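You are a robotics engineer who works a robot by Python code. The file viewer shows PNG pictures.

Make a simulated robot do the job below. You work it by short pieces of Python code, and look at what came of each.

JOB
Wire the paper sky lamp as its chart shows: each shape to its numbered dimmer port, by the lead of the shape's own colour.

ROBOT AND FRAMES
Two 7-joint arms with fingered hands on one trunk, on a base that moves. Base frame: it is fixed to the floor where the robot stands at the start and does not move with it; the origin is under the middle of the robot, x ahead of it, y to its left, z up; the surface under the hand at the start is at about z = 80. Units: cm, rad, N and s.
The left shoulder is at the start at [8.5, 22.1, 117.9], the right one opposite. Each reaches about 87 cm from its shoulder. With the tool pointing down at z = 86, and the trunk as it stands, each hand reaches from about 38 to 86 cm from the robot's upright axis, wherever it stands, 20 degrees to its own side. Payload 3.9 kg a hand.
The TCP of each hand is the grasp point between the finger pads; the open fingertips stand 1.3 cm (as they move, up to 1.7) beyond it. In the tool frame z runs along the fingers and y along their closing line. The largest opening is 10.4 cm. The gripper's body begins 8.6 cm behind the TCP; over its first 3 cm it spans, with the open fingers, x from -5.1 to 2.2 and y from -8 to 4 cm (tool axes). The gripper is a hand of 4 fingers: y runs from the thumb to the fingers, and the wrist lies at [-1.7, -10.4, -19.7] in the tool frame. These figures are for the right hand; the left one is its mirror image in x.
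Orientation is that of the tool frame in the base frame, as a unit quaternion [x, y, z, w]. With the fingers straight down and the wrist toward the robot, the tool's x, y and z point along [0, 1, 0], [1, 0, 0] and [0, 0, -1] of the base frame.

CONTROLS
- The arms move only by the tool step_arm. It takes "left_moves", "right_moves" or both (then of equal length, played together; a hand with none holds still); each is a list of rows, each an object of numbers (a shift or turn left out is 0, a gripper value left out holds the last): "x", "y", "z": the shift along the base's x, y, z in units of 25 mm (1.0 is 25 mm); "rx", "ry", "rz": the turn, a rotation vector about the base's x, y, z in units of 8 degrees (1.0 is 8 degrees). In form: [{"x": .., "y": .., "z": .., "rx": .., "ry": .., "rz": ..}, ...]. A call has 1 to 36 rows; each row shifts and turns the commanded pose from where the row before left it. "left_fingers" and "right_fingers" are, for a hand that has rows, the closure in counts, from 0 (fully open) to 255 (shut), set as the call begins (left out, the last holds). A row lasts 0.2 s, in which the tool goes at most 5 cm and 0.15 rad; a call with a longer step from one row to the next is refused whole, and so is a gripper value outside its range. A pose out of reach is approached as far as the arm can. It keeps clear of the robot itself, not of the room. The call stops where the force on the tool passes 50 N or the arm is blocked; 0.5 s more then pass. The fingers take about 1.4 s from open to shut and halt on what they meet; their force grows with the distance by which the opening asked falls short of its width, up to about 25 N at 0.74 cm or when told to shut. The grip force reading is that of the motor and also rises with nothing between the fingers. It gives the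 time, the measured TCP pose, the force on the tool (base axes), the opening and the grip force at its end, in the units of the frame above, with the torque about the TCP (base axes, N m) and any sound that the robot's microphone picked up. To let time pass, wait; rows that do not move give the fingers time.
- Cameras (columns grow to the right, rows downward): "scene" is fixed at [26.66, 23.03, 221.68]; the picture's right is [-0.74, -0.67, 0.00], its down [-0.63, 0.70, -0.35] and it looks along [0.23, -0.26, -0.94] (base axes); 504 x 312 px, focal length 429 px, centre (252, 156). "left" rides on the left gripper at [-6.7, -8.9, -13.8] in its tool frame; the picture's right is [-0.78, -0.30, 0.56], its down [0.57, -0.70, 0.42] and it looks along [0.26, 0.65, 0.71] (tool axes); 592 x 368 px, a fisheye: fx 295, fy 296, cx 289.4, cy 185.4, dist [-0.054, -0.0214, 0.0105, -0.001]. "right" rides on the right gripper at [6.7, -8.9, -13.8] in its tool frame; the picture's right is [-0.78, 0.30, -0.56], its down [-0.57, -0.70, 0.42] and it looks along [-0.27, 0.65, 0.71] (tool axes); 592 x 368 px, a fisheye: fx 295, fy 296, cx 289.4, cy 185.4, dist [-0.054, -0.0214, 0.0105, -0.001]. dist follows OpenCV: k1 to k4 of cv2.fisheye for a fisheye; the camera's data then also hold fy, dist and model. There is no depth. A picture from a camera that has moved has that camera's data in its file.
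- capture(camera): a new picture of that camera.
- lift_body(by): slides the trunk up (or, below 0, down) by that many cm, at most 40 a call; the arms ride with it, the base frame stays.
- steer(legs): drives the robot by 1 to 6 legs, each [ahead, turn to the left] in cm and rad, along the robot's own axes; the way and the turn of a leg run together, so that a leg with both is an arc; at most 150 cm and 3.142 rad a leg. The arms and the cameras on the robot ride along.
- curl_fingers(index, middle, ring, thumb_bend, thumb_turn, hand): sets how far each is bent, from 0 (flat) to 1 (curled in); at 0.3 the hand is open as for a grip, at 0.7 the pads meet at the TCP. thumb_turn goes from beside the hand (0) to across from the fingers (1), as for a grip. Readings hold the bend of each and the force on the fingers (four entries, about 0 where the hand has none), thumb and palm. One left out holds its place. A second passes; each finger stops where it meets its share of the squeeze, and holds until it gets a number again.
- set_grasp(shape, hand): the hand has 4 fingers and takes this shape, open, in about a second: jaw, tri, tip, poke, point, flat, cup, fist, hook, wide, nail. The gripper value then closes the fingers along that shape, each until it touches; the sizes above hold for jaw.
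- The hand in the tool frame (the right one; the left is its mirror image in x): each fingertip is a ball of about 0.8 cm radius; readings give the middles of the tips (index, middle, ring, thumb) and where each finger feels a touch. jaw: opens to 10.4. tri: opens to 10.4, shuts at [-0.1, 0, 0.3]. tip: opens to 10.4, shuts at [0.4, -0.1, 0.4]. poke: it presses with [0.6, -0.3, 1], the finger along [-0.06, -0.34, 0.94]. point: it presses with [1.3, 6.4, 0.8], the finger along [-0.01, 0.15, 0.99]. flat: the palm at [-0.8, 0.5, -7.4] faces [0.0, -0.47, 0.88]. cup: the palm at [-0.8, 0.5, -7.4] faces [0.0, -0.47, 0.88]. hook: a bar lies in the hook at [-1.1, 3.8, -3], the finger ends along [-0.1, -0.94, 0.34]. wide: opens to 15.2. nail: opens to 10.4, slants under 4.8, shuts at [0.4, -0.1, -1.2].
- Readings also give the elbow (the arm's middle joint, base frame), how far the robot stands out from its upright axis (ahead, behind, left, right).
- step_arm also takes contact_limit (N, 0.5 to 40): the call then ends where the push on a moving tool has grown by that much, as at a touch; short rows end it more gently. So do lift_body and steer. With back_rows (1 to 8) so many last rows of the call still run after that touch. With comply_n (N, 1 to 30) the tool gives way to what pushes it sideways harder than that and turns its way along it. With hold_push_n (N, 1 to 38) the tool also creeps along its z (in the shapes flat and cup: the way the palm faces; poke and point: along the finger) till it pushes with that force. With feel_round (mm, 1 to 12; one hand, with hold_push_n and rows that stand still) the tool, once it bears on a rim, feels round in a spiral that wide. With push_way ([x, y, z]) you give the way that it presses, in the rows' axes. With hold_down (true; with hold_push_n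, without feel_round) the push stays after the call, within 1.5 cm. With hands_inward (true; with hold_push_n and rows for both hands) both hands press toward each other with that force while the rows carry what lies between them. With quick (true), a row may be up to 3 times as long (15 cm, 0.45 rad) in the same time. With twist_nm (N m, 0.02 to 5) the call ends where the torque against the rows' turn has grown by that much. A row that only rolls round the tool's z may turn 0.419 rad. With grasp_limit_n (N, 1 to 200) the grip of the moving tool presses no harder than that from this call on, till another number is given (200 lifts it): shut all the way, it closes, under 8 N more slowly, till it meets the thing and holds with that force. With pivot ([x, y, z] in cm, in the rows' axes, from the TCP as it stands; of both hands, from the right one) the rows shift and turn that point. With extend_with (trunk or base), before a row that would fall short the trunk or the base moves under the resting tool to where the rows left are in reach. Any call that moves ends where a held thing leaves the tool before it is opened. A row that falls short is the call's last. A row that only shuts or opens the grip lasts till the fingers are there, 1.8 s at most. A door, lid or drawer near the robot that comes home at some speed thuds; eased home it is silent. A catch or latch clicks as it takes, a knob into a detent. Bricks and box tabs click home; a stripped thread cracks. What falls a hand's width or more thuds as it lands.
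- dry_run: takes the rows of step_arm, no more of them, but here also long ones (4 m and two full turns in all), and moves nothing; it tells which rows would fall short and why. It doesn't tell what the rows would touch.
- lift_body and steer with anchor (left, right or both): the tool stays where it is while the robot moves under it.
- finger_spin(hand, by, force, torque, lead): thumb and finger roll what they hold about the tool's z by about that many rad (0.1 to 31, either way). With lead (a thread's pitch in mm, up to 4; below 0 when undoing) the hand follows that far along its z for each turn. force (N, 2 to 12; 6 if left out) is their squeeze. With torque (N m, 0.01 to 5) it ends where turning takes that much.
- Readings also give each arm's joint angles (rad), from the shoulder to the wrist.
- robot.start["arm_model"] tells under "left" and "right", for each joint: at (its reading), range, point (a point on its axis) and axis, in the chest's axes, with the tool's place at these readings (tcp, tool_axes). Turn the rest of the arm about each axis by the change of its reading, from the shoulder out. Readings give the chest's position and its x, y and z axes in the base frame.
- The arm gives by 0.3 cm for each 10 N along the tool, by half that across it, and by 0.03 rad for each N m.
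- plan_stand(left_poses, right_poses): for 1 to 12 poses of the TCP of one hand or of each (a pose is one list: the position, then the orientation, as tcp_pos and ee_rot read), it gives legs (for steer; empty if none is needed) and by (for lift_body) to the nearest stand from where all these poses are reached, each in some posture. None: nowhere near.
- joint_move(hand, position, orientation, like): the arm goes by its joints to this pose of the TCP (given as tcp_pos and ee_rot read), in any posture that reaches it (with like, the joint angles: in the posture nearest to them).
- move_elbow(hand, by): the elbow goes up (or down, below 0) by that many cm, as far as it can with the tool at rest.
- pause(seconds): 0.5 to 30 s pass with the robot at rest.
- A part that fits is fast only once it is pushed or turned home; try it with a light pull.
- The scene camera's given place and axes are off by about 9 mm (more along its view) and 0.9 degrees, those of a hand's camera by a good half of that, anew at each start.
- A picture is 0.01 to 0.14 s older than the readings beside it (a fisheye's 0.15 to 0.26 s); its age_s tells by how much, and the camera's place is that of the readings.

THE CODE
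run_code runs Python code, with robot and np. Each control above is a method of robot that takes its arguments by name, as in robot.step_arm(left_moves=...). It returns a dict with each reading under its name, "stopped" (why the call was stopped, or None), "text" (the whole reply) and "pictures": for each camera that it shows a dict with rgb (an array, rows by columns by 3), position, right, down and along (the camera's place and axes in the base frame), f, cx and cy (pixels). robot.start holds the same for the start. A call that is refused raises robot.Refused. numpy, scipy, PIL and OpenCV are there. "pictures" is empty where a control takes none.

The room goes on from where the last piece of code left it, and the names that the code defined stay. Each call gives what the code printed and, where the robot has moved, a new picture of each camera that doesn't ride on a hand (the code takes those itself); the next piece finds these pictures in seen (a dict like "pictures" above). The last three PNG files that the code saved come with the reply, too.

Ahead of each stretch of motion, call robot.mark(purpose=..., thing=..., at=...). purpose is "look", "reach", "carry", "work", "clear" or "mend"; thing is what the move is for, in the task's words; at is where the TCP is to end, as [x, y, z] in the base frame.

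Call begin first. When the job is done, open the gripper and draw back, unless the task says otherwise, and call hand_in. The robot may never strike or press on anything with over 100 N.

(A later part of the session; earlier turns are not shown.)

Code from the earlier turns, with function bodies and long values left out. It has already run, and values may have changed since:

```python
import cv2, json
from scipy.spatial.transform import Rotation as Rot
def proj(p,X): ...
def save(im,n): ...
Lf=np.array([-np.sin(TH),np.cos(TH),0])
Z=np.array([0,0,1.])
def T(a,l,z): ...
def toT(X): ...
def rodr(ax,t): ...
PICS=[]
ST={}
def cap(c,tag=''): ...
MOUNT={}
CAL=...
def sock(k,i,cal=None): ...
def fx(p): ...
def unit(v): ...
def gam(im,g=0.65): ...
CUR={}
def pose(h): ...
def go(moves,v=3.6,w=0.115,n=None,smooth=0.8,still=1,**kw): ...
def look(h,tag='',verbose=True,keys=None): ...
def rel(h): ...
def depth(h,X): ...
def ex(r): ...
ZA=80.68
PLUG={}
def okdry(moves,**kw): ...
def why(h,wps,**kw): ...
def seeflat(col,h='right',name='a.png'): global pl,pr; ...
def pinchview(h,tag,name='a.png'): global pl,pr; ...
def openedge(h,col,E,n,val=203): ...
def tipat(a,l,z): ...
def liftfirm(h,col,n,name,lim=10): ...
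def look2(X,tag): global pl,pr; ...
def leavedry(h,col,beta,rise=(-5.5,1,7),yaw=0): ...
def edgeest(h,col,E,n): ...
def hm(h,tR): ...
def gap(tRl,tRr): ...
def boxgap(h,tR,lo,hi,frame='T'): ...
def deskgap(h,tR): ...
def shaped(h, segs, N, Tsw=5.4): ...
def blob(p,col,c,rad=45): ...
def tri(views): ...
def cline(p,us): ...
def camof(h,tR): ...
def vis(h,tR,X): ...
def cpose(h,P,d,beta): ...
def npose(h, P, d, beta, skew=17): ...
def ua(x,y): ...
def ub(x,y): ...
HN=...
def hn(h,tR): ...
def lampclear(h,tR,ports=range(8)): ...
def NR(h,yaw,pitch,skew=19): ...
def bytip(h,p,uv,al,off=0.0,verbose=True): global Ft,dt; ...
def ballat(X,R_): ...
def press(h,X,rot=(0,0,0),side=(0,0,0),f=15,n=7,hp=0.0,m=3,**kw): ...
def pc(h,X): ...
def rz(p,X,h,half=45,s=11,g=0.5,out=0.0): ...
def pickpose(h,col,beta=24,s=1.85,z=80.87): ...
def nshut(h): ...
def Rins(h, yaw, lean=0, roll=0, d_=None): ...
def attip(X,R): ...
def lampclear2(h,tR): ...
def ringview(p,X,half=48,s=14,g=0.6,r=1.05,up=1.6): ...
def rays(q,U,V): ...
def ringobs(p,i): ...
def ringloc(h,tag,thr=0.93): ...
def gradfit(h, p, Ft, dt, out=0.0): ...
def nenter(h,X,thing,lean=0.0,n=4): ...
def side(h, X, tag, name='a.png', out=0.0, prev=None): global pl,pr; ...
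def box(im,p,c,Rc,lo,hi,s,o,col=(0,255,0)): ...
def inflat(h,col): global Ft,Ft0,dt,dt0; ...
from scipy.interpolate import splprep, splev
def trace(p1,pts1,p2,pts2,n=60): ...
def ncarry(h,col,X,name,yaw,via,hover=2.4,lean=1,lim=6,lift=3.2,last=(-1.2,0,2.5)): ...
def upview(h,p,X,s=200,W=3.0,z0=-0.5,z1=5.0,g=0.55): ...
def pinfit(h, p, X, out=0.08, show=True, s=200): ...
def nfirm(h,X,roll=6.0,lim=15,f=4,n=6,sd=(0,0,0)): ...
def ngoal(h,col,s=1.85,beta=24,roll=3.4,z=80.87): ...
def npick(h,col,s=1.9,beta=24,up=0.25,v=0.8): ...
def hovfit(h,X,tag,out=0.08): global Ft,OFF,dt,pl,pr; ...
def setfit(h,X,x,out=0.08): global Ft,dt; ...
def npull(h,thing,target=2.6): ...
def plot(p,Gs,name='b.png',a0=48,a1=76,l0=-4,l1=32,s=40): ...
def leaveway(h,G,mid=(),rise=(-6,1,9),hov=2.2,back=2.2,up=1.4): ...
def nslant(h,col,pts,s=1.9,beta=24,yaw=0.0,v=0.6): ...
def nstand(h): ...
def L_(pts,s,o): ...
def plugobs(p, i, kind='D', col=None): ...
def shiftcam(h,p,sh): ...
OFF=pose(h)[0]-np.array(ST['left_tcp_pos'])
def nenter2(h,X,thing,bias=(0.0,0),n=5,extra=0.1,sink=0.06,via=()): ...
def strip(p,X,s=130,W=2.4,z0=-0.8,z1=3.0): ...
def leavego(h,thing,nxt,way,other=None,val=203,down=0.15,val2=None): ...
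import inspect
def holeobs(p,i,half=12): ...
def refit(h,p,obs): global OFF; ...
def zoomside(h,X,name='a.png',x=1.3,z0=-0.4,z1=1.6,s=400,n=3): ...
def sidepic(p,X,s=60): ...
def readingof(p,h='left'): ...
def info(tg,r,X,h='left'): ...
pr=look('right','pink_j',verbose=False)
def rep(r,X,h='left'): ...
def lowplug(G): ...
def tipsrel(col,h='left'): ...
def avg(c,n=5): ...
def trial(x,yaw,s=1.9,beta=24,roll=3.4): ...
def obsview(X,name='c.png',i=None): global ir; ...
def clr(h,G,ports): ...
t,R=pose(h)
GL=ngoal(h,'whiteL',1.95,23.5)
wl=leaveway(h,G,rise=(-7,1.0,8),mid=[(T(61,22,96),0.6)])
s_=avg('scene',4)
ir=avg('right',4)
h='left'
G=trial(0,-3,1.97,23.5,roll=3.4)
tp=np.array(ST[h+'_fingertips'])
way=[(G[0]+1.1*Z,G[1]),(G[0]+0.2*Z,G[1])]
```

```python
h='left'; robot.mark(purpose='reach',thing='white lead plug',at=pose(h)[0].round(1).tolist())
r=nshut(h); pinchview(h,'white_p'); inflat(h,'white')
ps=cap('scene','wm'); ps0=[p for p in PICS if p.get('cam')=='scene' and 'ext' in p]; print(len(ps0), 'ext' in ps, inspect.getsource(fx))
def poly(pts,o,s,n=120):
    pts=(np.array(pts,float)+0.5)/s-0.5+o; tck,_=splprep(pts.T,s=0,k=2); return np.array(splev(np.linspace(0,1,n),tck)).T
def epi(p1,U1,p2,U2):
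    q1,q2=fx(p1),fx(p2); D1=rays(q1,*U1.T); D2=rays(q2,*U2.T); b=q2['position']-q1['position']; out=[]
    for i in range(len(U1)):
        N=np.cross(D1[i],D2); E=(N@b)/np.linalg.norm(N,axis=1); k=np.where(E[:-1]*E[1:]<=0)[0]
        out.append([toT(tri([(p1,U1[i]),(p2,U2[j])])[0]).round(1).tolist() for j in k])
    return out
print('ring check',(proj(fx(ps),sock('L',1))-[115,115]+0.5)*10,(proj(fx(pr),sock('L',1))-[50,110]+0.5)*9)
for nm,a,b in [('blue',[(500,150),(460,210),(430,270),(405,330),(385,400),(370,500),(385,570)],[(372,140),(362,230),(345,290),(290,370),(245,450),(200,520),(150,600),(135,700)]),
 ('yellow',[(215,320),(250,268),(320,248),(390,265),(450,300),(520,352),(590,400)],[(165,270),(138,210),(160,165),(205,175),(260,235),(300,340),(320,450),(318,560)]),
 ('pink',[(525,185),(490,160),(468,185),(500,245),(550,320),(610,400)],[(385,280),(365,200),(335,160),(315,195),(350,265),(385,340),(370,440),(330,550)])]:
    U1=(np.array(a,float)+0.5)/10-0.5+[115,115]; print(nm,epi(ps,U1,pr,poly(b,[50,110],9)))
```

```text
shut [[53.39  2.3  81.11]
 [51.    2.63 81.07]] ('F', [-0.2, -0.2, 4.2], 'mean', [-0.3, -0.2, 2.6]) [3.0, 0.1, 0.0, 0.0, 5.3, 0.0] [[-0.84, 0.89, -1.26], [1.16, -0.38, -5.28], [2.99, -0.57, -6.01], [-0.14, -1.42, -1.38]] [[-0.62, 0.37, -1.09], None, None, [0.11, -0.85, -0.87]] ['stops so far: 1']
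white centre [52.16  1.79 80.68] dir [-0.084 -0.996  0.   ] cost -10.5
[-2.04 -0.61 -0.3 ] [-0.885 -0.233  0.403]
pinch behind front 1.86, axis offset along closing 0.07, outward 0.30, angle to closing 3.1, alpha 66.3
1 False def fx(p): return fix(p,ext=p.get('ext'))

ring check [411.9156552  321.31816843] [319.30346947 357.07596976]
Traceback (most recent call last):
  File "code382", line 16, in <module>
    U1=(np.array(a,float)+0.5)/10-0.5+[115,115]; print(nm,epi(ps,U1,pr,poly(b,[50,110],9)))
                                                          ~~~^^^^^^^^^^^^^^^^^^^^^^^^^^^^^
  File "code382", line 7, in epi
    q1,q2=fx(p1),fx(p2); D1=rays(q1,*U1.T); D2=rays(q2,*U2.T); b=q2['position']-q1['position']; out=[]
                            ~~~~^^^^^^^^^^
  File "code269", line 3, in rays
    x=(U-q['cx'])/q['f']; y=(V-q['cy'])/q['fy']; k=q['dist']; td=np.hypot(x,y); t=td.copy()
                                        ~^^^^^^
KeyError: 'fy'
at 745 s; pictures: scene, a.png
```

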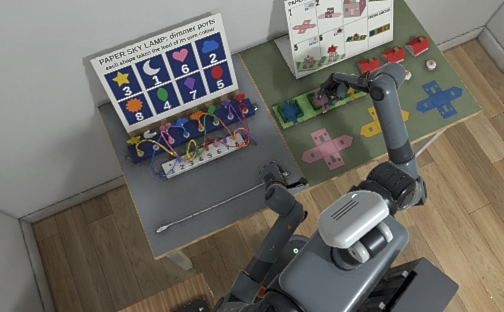

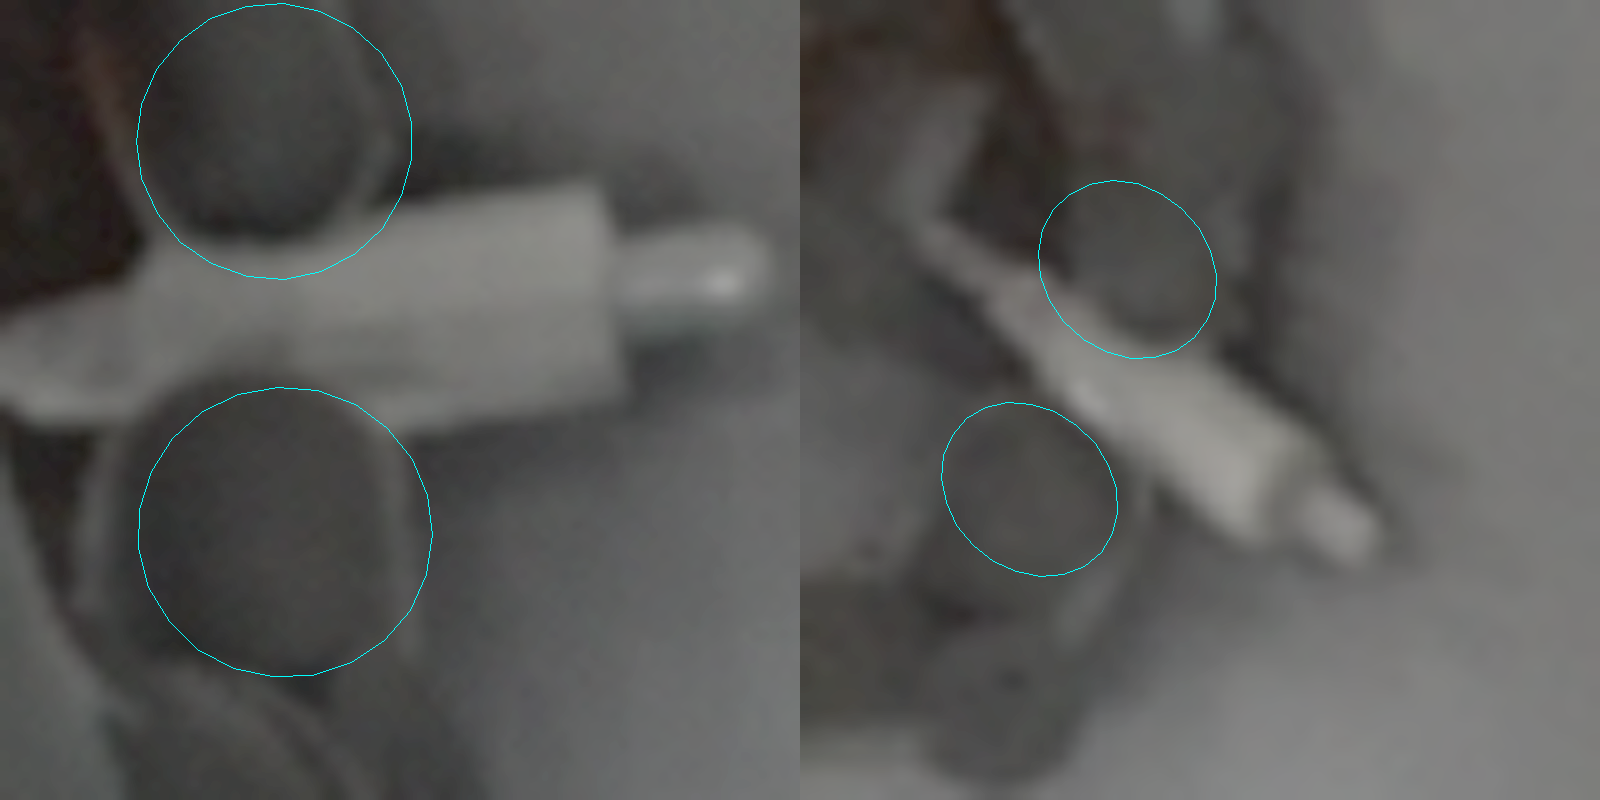

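```python
def rays2(q,U):
    if 'dist' in q: return rays(q,*U.T)
    D=q['along']+((U[:,0]-q['cx'])/q['f'])[:,None]*q['right']+((U[:,1]-q['cy'])/q['f'])[:,None]*q['down']; return D/np.linalg.norm(D,axis=1)[:,None]
def epi(p1,U1,p2,U2):
    q1,q2=fx(p1),fx(p2); D1=rays2(q1,U1); D2=rays2(q2,U2); b=q2['position']-q1['position']; out=[]
    for i in range(len(U1)):
        N=np.cross(D1[i],D2); E=(N@b)/np.linalg.norm(N,axis=1); k=np.where(E[:-1]*E[1:]<=0)[0]; o=[]
        for j in k:
            s=np.linalg.lstsq(np.c_[D1[i],-D2[j]],b,rcond=None)[0]; o.append(toT(q1['position']+s[0]*D1[i]).round(1).tolist())
        out.append(o)
    return out
CORD={}
for nm,a,b in [('blue',[(500,150),(460,210),(430,270),(405,330),(385,400),(370,500),(385,570)],[(372,140),(362,230),(345,290),(290,370),(245,450),(200,520),(150,600),(135,700)]),
 ('yellow',[(215,320),(250,268),(320,248),(390,265),(450,300),(520,352),(590,400)],[(165,270),(138,210),(160,165),(205,175),(260,235),(300,340),(320,450),(318,560)]),
 ('pink',[(525,185),(490,160),(468,185),(500,245),(550,320),(610,400)],[(385,280),(365,200),(335,160),(315,195),(350,265),(385,340),(370,440),(330,550)])]:
    U1=(np.array(a,float)+0.5)/10-0.5+[115,115]; print(nm,epi(ps,U1,pr,poly(b,[50,110],9)-[0.8,0]))
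X=sock('L',1); print(toT(X))
for yaw in (0,-6,-12):
    G=attip(X-1.05*Z,Rins('left',yaw,3)); print(yaw,clr('left',G,range(1,8))); print((hn('left',G)[[0,1,2,3,12,13,14,15]]).round(1).tolist())
```

```text
blue [[[81.3, 32.2, 88.1]], [[80.8, 34.3, 86.0]], [[79.9, 36.1, 84.5]], [[78.5, 37.6, 83.8]], [[76.8, 39.2, 82.9]], [[73.9, 41.0, 82.1]], [[71.4, 41.5, 81.9]]]
yellow [[[79.5, 43.0, 88.2], [81.8, 43.4, 83.4]], [[80.2, 41.2, 89.2], [81.2, 41.4, 87.3]], [[79.5, 38.9, 90.1], [80.3, 38.9, 88.6]], [[77.6, 37.0, 90.8], [79.6, 37.1, 86.8]], [[78.3, 35.8, 85.1]], [[76.2, 34.4, 83.5]], [[73.9, 32.9, 82.8]]]
pink [[[80.3, 31.9, 87.0], [79.4, 31.9, 88.9]], [], [[81.2, 33.7, 86.8], [80.5, 33.7, 88.2]], [[79.5, 33.5, 85.0]], [[77.1, 33.0, 83.1]], []]
[79.00726508 37.34979831 83.19874521]
0 ((1.7, 2, 3), 'shapes', (1.9, 10), 'cam', [64.0, 44.2, 83.3], 'lamp', (0.8, 2, 2), 'box', 4.1)
[[78.9, 36.4, 84.9], [78.3, 34.4, 85.4], [76.7, 32.4, 86.6], [73.0, 33.6, 88.1], [79.0, 38.7, 85.1], [77.8, 40.5, 85.2], [75.3, 41.5, 86.1], [72.7, 41.1, 87.6]]
-6 ((1.9, 2, 3), 'shapes', (1.8, 12), 'cam', [64.8, 45.7, 83.3], 'lamp', (1.0, 0, 13), 'box', 4.3)
[[78.8, 36.4, 84.9], [78.0, 34.5, 85.4], [76.2, 32.7, 86.6], [72.6, 34.2, 88.1], [79.1, 38.7, 85.1], [78.1, 40.6, 85.2], [75.8, 41.9, 86.1], [73.1, 41.7, 87.6]]
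-12 ((2.3, 2, 3), 'shapes', (1.6, 12), 'cam', [65.8, 47.1, 83.3], 'lamp', (0.8, 0, 13), 'box', 4.3)
[[78.7, 36.4, 84.9], [77.7, 34.6, 85.4], [75.7, 33.0, 86.6], [72.3, 34.9, 88.1], [79.2, 38.7, 85.1], [78.4, 40.7, 85.2], [76.3, 42.2, 86.1], [73.6, 42.3, 87.6]]
at 745 s; pictures: none, as the robot has not moved
```

```python
h='left'; X=sock('L',1); XS=X+T(0.1,1.2,0)
for dz in (2.6,0.1):
    G=attip(XS+dz*Z,Rins(h,1,3)); print(clr(h,G,range(1,8)))
G=attip(X+T(-1.2,-1.3,0.1),Rins(h,-6,3)); print(clr(h,G,range(1,8)))
r=ncarry(h,'white',XS,'moon',1,via=[(T(57,11,96),0.35),(T(67,26,102),0.8)],hover=2.6,lean=3,lim=8,last=(-2.6,0,3.0))
if r is not None:
    p=ringloc(h,'white_h'); pl=p; pr=look('right','white_h',verbose=False)
    save(cv2.resize(gam(avg('left',3)),None,fx=2.6,fy=2.6,interpolation=cv2.INTER_CUBIC),'a.png')
    s_=avg('scene',4); save(cv2.resize(gam(s_,0.7)[115:245,115:275],None,fx=7,fy=7,interpolation=cv2.INTER_LANCZOS4),'b.png')
    ir=avg('right',4); save(cv2.resize(gam(ir,0.65)[95:265,10:170],None,fx=7,fy=7,interpolation=cv2.INTER_LANCZOS4),'c.png')
```

```text
((5.2, 2, 3), 'shapes', (1.8, 0), 'cam', [64.0, 45.1, 86.9], 'lamp', (1.6, 0, 13), 'box', 7.2)
((3.2, 2, 3), 'shapes', (1.8, 0), 'cam', [64.0, 45.1, 84.4], 'lamp', (0.3, 0, 13), 'box', 5.5)
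((2.1, 2, 3), 'shapes', (3.0, 12), 'cam', [63.6, 44.4, 84.4], 'lamp', (1.2, 2, 1), 'box', 4.4)
[52.3  2.3 84.3] low 84.7 cam [43.9  0.2 99.7]
[57. 11. 96.] low 96.0 cam [ 42.8   8.3 106.2]
[ 67.  26. 102.] low 101.3 cam [ 49.5  28.7 103.3]
[77.8 38.5 91.5] low 87.9 cam [61.4 45.1 89.9]
[80.4 38.5 88.5] low 84.9 cam [64.  45.1 86.9]
24
('F', [-0.5, 0.2, 0.5], 'mean', [0.2, 0.1, -0.5]) [3.8, 0.0, 0.0, 0.1, 3.5, 0.0] [[-0.81, 0.82, -1.15], [1.09, -0.26, -5.39], [2.98, -0.65, -6.13], [-0.08, -1.3, -1.38]] [[-0.53, 0.18, -0.78], None, None, [-0.29, -0.72, -0.88]] ['stops so far: 1']
ring 0 [ 2.31 -1.88] 0.675
ring 1 [ 1.44 -2.19] 0.622
ring 2 [ 1.12 -3.12] 0.328
ring 3 [ 1.5 -2.5] 0.608
ring 4 [1.94 5.5 ] 0.418
ring 5 [1.44 5.5 ] 0.191
true - reading [ 0.03 -0.14  0.01]
at 751 s; pictures: scene, a.png, b.png, c.png
```

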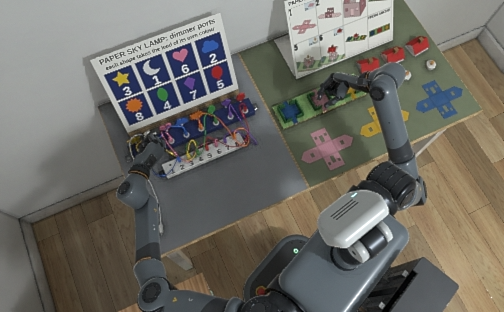

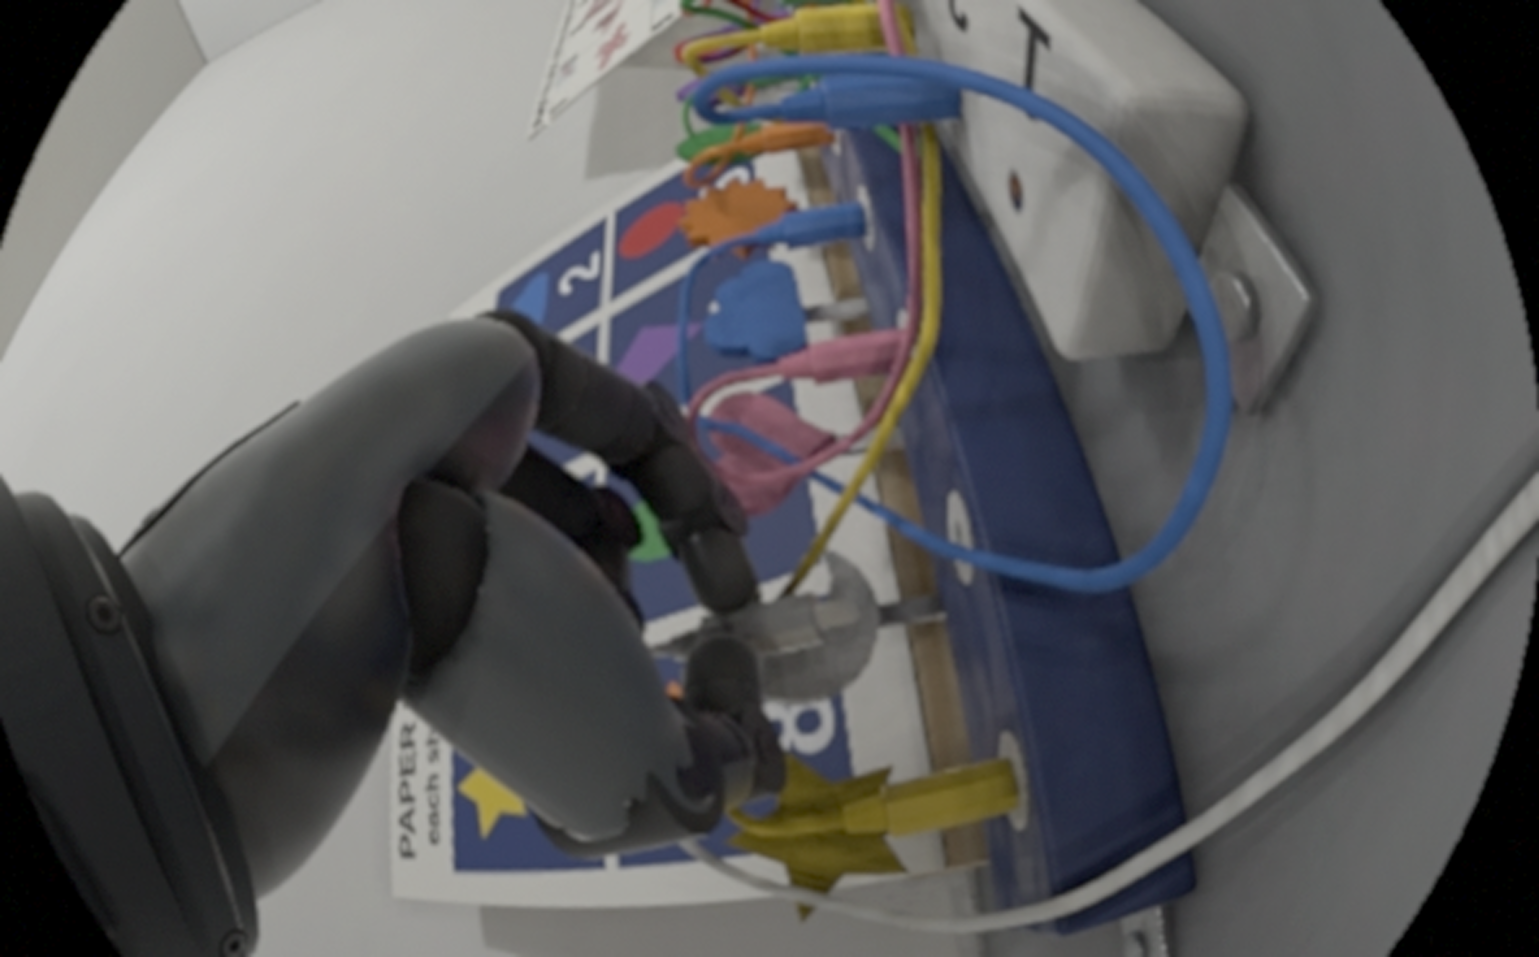

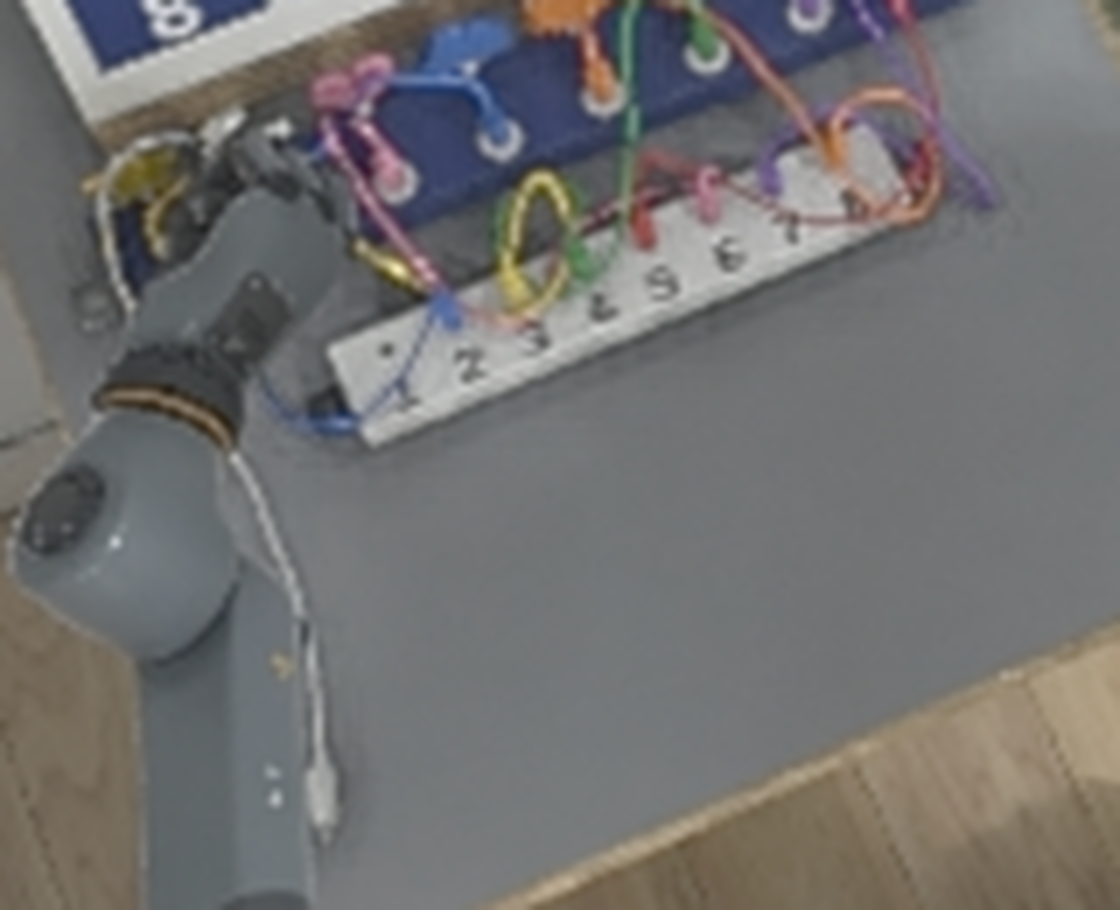

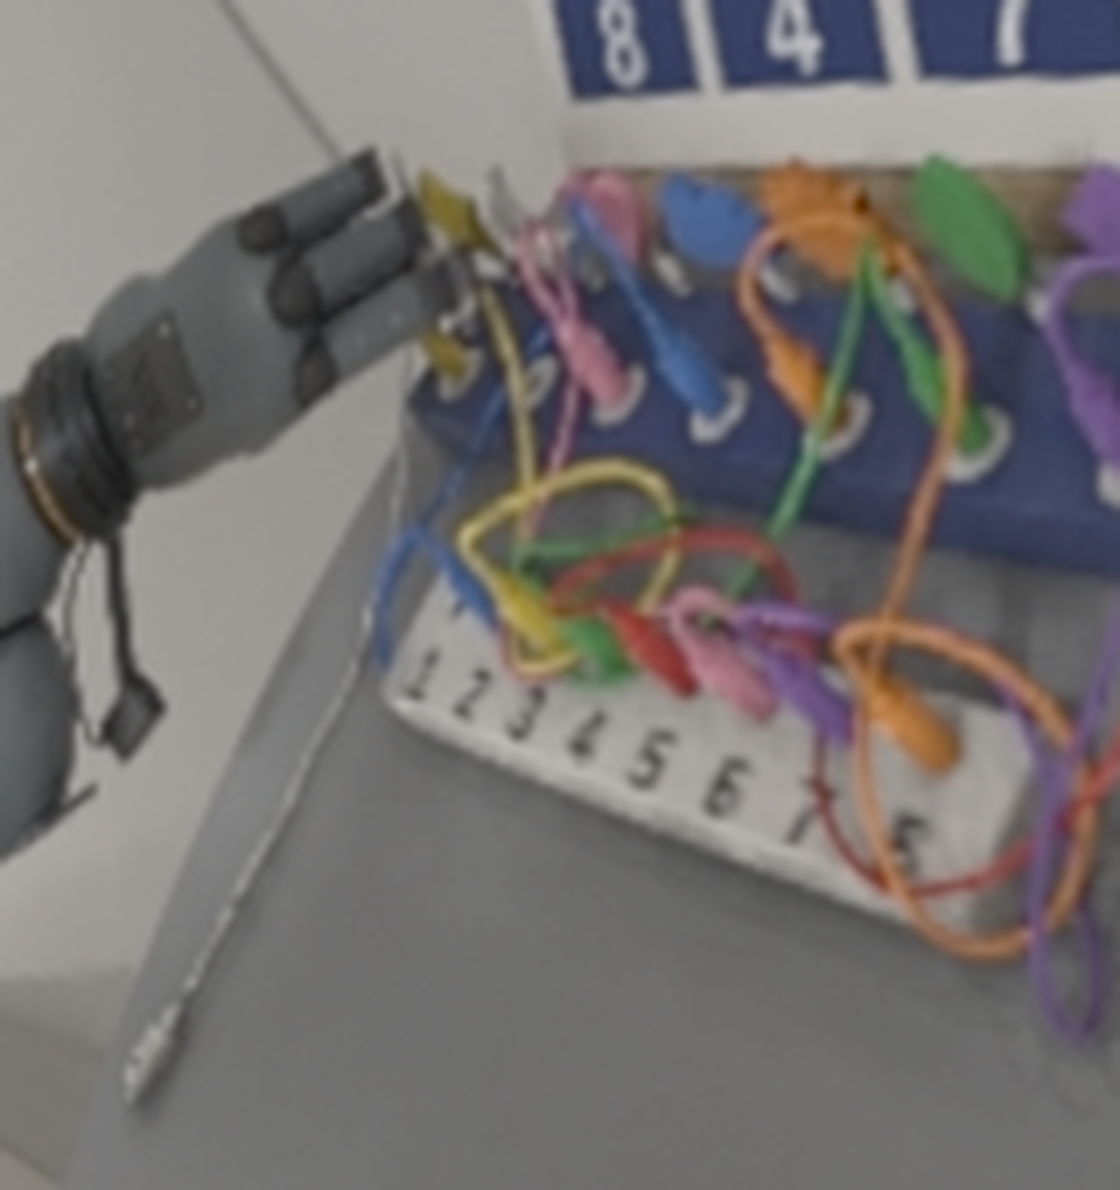

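```python
h='left'; X=sock('L',1); p=pl; q=fx(p); p['rgb']=avg('left',5)
ho=holeobs(p,0); print(ho-proj(q,sock('D',0))); ob=[ringobs(p,i) for i in (0,1,3)]
refit(h,p,[(sock('D',0),ho,0.6)]+[(sock('L',i),o[0],0.6) for i,o in zip((0,1,3),ob)])
print([np.round(plugobs(p,i,'L',c)[:2],2) for i,c in ((0,'yellow'),(2,'pink'),(3,'blue'))])
Ft,dt=pinfit(h,p,XS,out=0.05); print('tip',depth(h,X),'dir',toT(pose(h)[1]@dt).round(3)); rel(h)
zoomside(h,X,name='b.png',x=3.2,z0=-1.0,z1=5.6,s=170)
for nm,a,b in [('blue',[(815,475),(880,512),(915,535),(955,553),(1000,567),(1050,577),(1110,578)],[(560,290),(545,335),(500,400),(465,455),(430,515),(390,580),(380,660)]),
               ('yellow',[(790,590),(820,545),(860,480),(895,415),(925,350),(935,280)],[(455,250),(485,290),(510,350),(525,420),(530,490),(525,550)])]:
    U1=(np.array(a,float)+0.5)/2.6-0.5; print(nm,epi(p,U1,pr,poly(b,[10,95],7)-[0.75,0]))
```

```text
[-10.08914317   8.12798409]
res [[11.36, -8.21], [-0.87, -0.23], [-0.1, 0.91], [-0.36, 2.29]]
true - reading [-0.06 -0.04  0.13]
[array([-0.11,  1.14]), array([0.07, 1.16]), array([0.09, 1.14])]
pinfit [-0.02   0.038  0.053]
tip [0.08 1.22 2.53] dir [-0.072 -0.05  -0.996]
pinch behind front 1.86, axis offset along closing 0.01, outward 0.30, angle to closing 8.9, alpha 68.3
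blue [[], [[80.1, 35.7, 84.7]], [[79.6, 36.8, 84.1]], [[78.2, 38.0, 83.5]], [[76.8, 39.1, 83.0]], [[75.5, 40.1, 82.6]], [[73.9, 40.9, 82.2]]]
yellow [[[79.9, 37.5, 87.2]], [[79.4, 36.7, 86.3]], [[78.5, 35.7, 85.2]], [[77.4, 34.9, 84.3]], [[76.1, 34.2, 83.5]], [[74.9, 33.3, 83.1]]]
at 751 s; pictures: a.png, b.png
```

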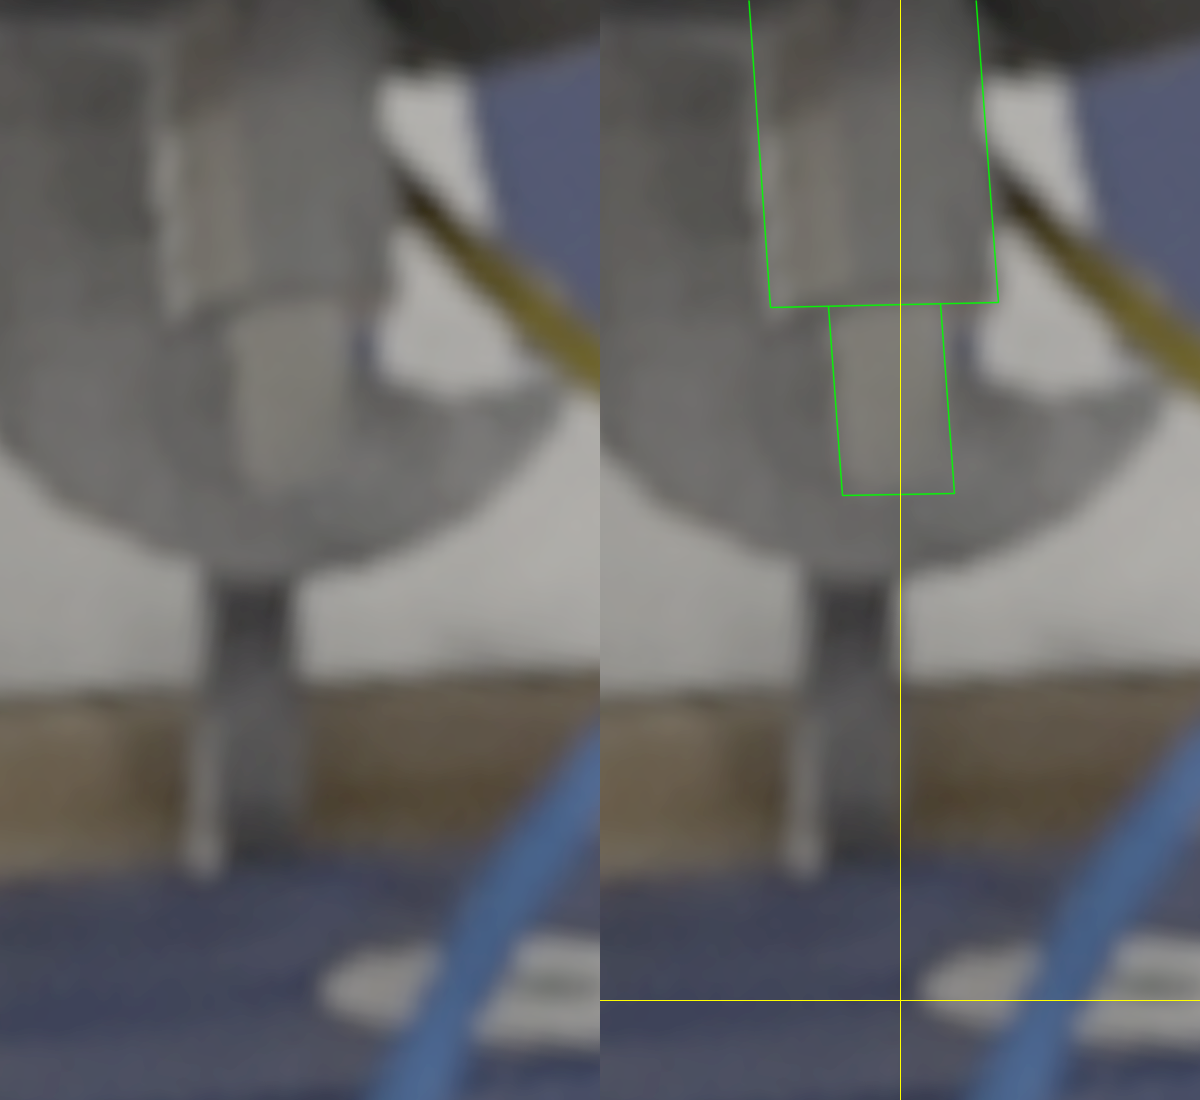

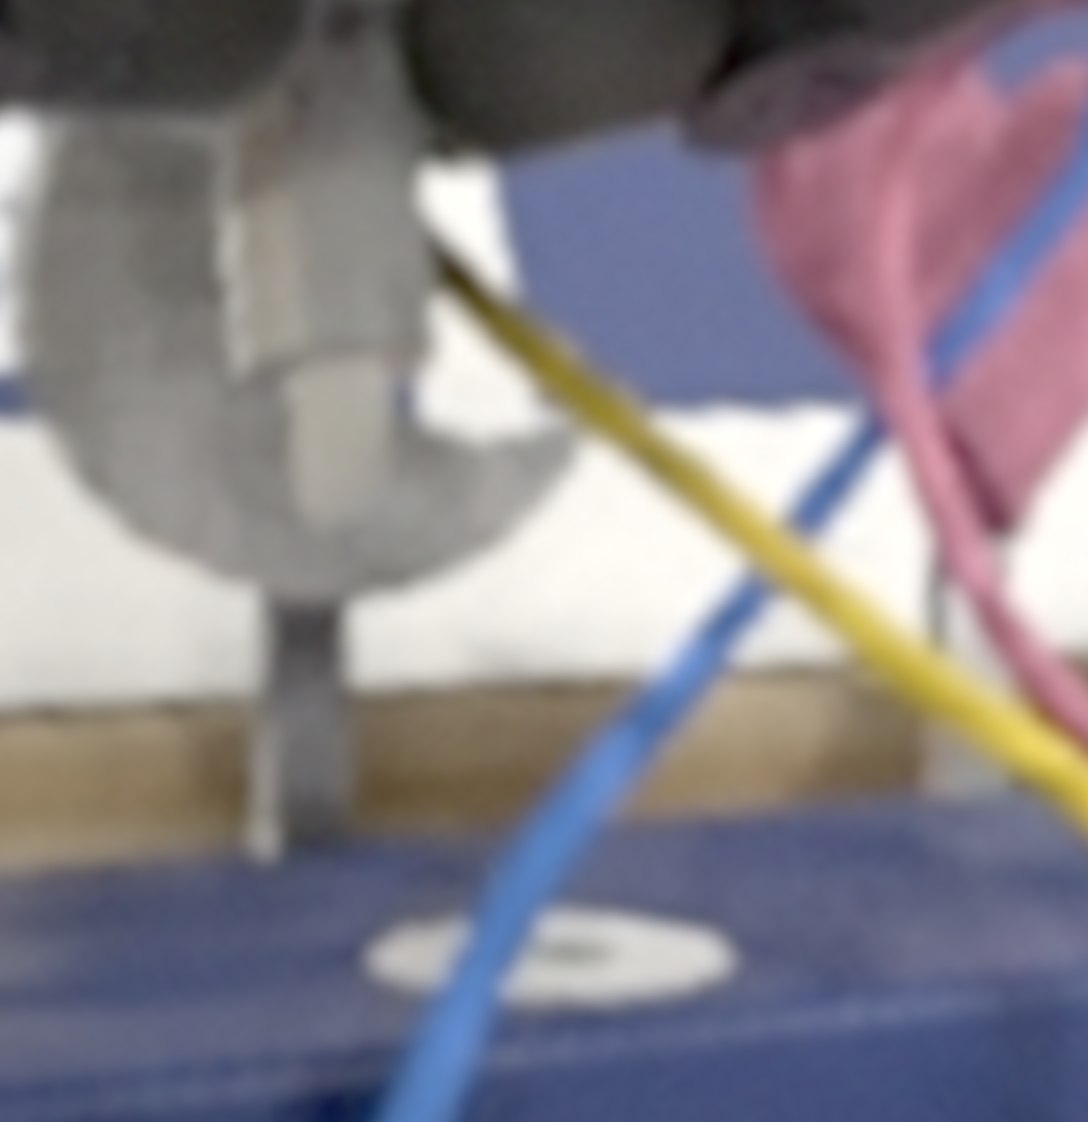

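```python
h='left'; X=sock('L',1); p=pl; q=fx(p)
g=p['rgb'].astype(float).mean(2); u0,v0=391,73; W=g[v0-9:v0+10,u0-5:u0+6]; w=np.clip((np.percentile(W,80)-W)/(np.percentile(W,80)-W.min())-0.3,0,None); V_,U_=np.mgrid[-9:10,-5:6]
ho=np.array([u0+(w*U_).sum()/w.sum(),v0+(w*V_).sum()/w.sum()]); print(ho,proj(q,sock('D',0)))
v=unit((X-q['position'])*[1,1,0]); rt=np.cross(v,Z)
u1=proj(q,X+(552/170-3.2)*rt+(5.6-956/170)*Z)
refit(h,p,[(sock('D',0),ho,0.6),(X,u1,0.25),(sock('L',0),ob[0][0],0.8)])
Ft,dt=pinfit(h,p,XS,out=0.05); print('tip',depth(h,X),'dir',toT(pose(h)[1]@dt).round(3)); t,R=pose(h)
Ra=rodr(Z,np.radians(-10))@R; Rb=rodr(Z,np.radians(-6))@R
way=[attip(X+T(0.1,1.15,0.9),R),attip(X+T(0.05,1.0,0.24),R),attip(X+T(-0.3,-0.3,0.22),Rb),attip(X+T(-0.75,-1.7,0.22),Ra),attip(X+T(-0.6,-1.3,0.3),Ra),attip(X+T(0.0,0.0,0.55),Rb)]
for w_ in way: print(clr(h,w_,range(1,8)))
print(okdry({h:way}))
```

```text
[390.27564795  73.35947624] [390.34851948  75.42067223]
res [[0.38, -0.14], [-0.05, 0.07], [-0.42, -0.34]]
true - reading [ 0.07 -0.05  0.12]
pinfit [-0.02   0.038  0.053]
tip [0.21 1.2  2.52] dir [-0.073 -0.049 -0.996]
((3.8, 2, 3), 'shapes', (1.8, 0), 'cam', [64.0, 45.1, 85.2], 'lamp', (0.6, 0, 13), 'box', 6.3)
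((3.2, 2, 3), 'shapes', (1.9, 0), 'cam', [63.9, 44.9, 84.5], 'lamp', (0.5, 0, 13), 'box', 5.6)
((2.6, 2, 3), 'shapes', (2.1, 12), 'cam', [64.3, 45.2, 84.5], 'lamp', (1.4, 0, 13), 'box', 5.3)
((2.2, 2, 3), 'shapes', (2.4, 12), 'cam', [64.5, 44.8, 84.5], 'lamp', (0.9, 2, 1), 'box', 4.7)
((2.4, 2, 3), 'shapes', (2.3, 12), 'cam', [64.6, 45.2, 84.6], 'lamp', (1.0, 2, 1), 'box', 5.0)
((3.1, 2, 3), 'shapes', (1.8, 12), 'cam', [64.6, 45.5, 84.9], 'lamp', (1.2, 0, 13), 'box', 5.8)
True
at 751 s; pictures: scene, a.png
```

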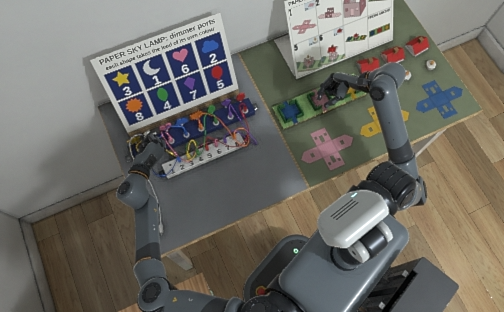

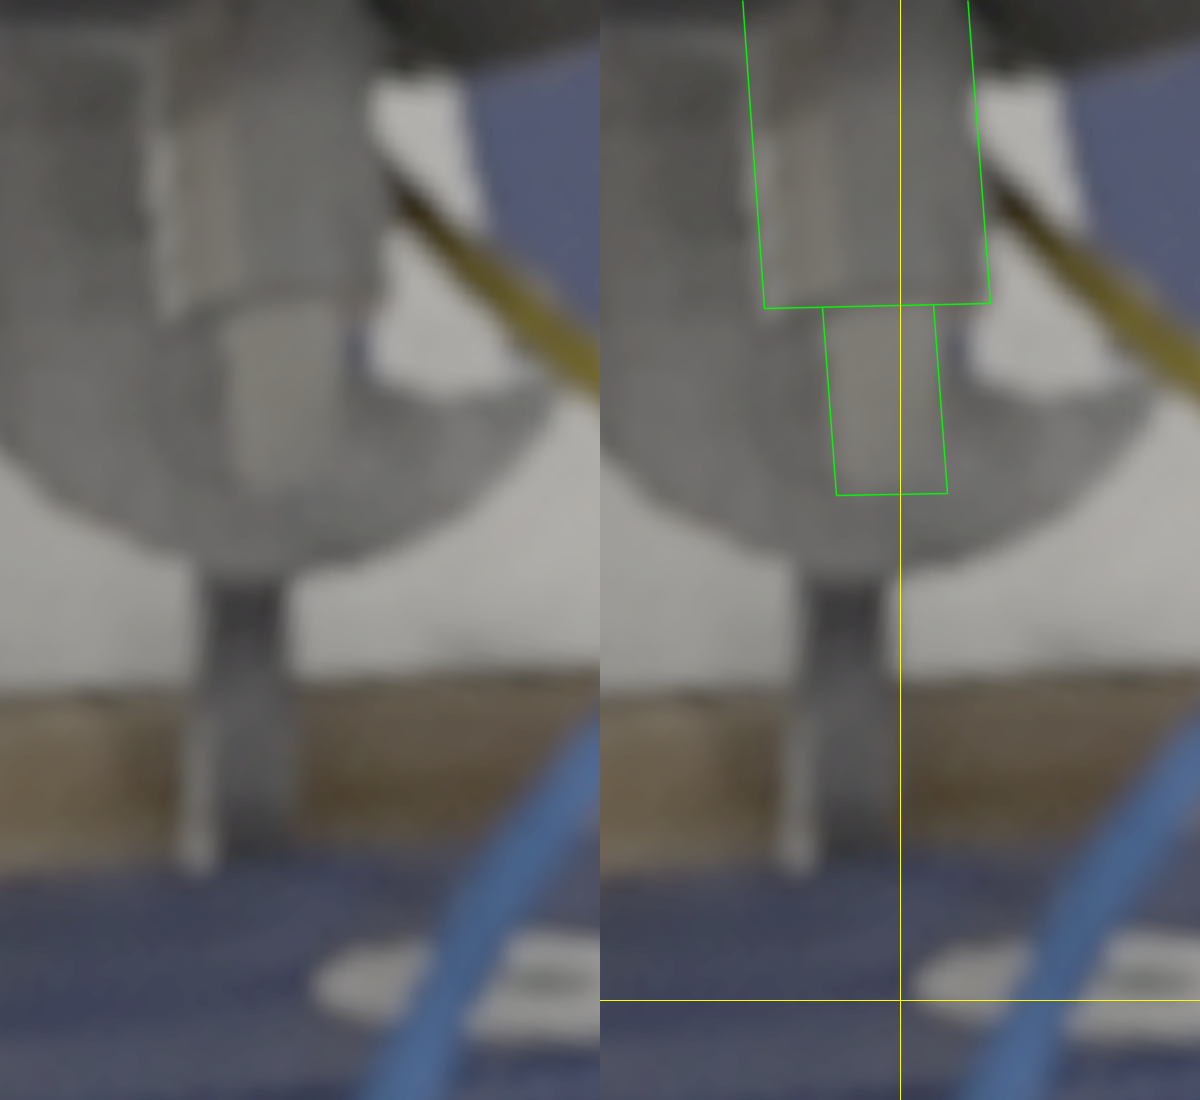

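```python
h='left'
way=[attip(X+T(0.1,1.15,0.9),R),attip(X+T(0.05,1.0,0.24),R),attip(X+T(-0.3,-0.3,0.22),Rb),attip(X+T(-0.9,-2.1,0.22),Ra)]
robot.mark(purpose='work',thing='blue cord, brushed off the moon socket with the white plug',at=way[-1][0].round(1).tolist())
r=go({h:way},v=0.55,w=0.05,smooth=0.25,still=1,left_fingers=255,grasp_limit_n=9); print(r[h+'_fingertips'])
def lookown(tag,h='left',n=4):
    global pl
    p=cap(h,tag); t0,R0_=np.array(ST[h+'_tcp_pos'],float),Rot.from_quat(ST[h+'_ee_rot']).as_matrix(); te=t0+OFF
    d=CAL[h]; Rm=MOUNT[h][1]@Rot.from_rotvec(d[3:]).as_matrix(); tm=MOUNT[h][0]+MOUNT[h][1]@d[:3]
    Rc=np.c_[p['right'],p['down'],p['along']]; U,_,Vt=np.linalg.svd(Rc); Rc=U@Vt
    p['ext']=np.r_[Rc.T@(te+R0_@tm-p['position']),Rot.from_matrix(Rc.T@R0_@Rm).as_rotvec()]-d; p['ob']=[]; p['est']=(te,R0_); CUR[h]=(ST['time_s'],p['est']); p['rgb']=avg(h,n); pl=p; return p
lookown('white_b1'); zoomside(h,X,name='b.png',x=4.0,z0=-1.5,z1=4.5,s=150,n=0)
save(cv2.resize(gam(pl['rgb']),None,fx=2.6,fy=2.6,interpolation=cv2.INTER_CUBIC),'a.png')
ir=avg('right',4); save(cv2.resize(gam(ir,0.65)[110:210,40:140],None,fx=10,fy=10,interpolation=cv2.INTER_LANCZOS4),'c.png')
```

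```text
left rows 14 err [-0.03  0.01 -0.08] rot 0.002 w 0.37 ff [4.0, 0.1, 0.0, 0.1, 3.9, 0.1] F [0.3, 1.0, -0.2]
   >> ['stops so far: 1']
[[-0.85, 0.72, -1.08], [1.09, -0.26, -5.39], [2.98, -0.65, -6.13], [-0.06, -1.32, -1.31]]
at 754 s; pictures: scene, b.png, a.png, c.png
```

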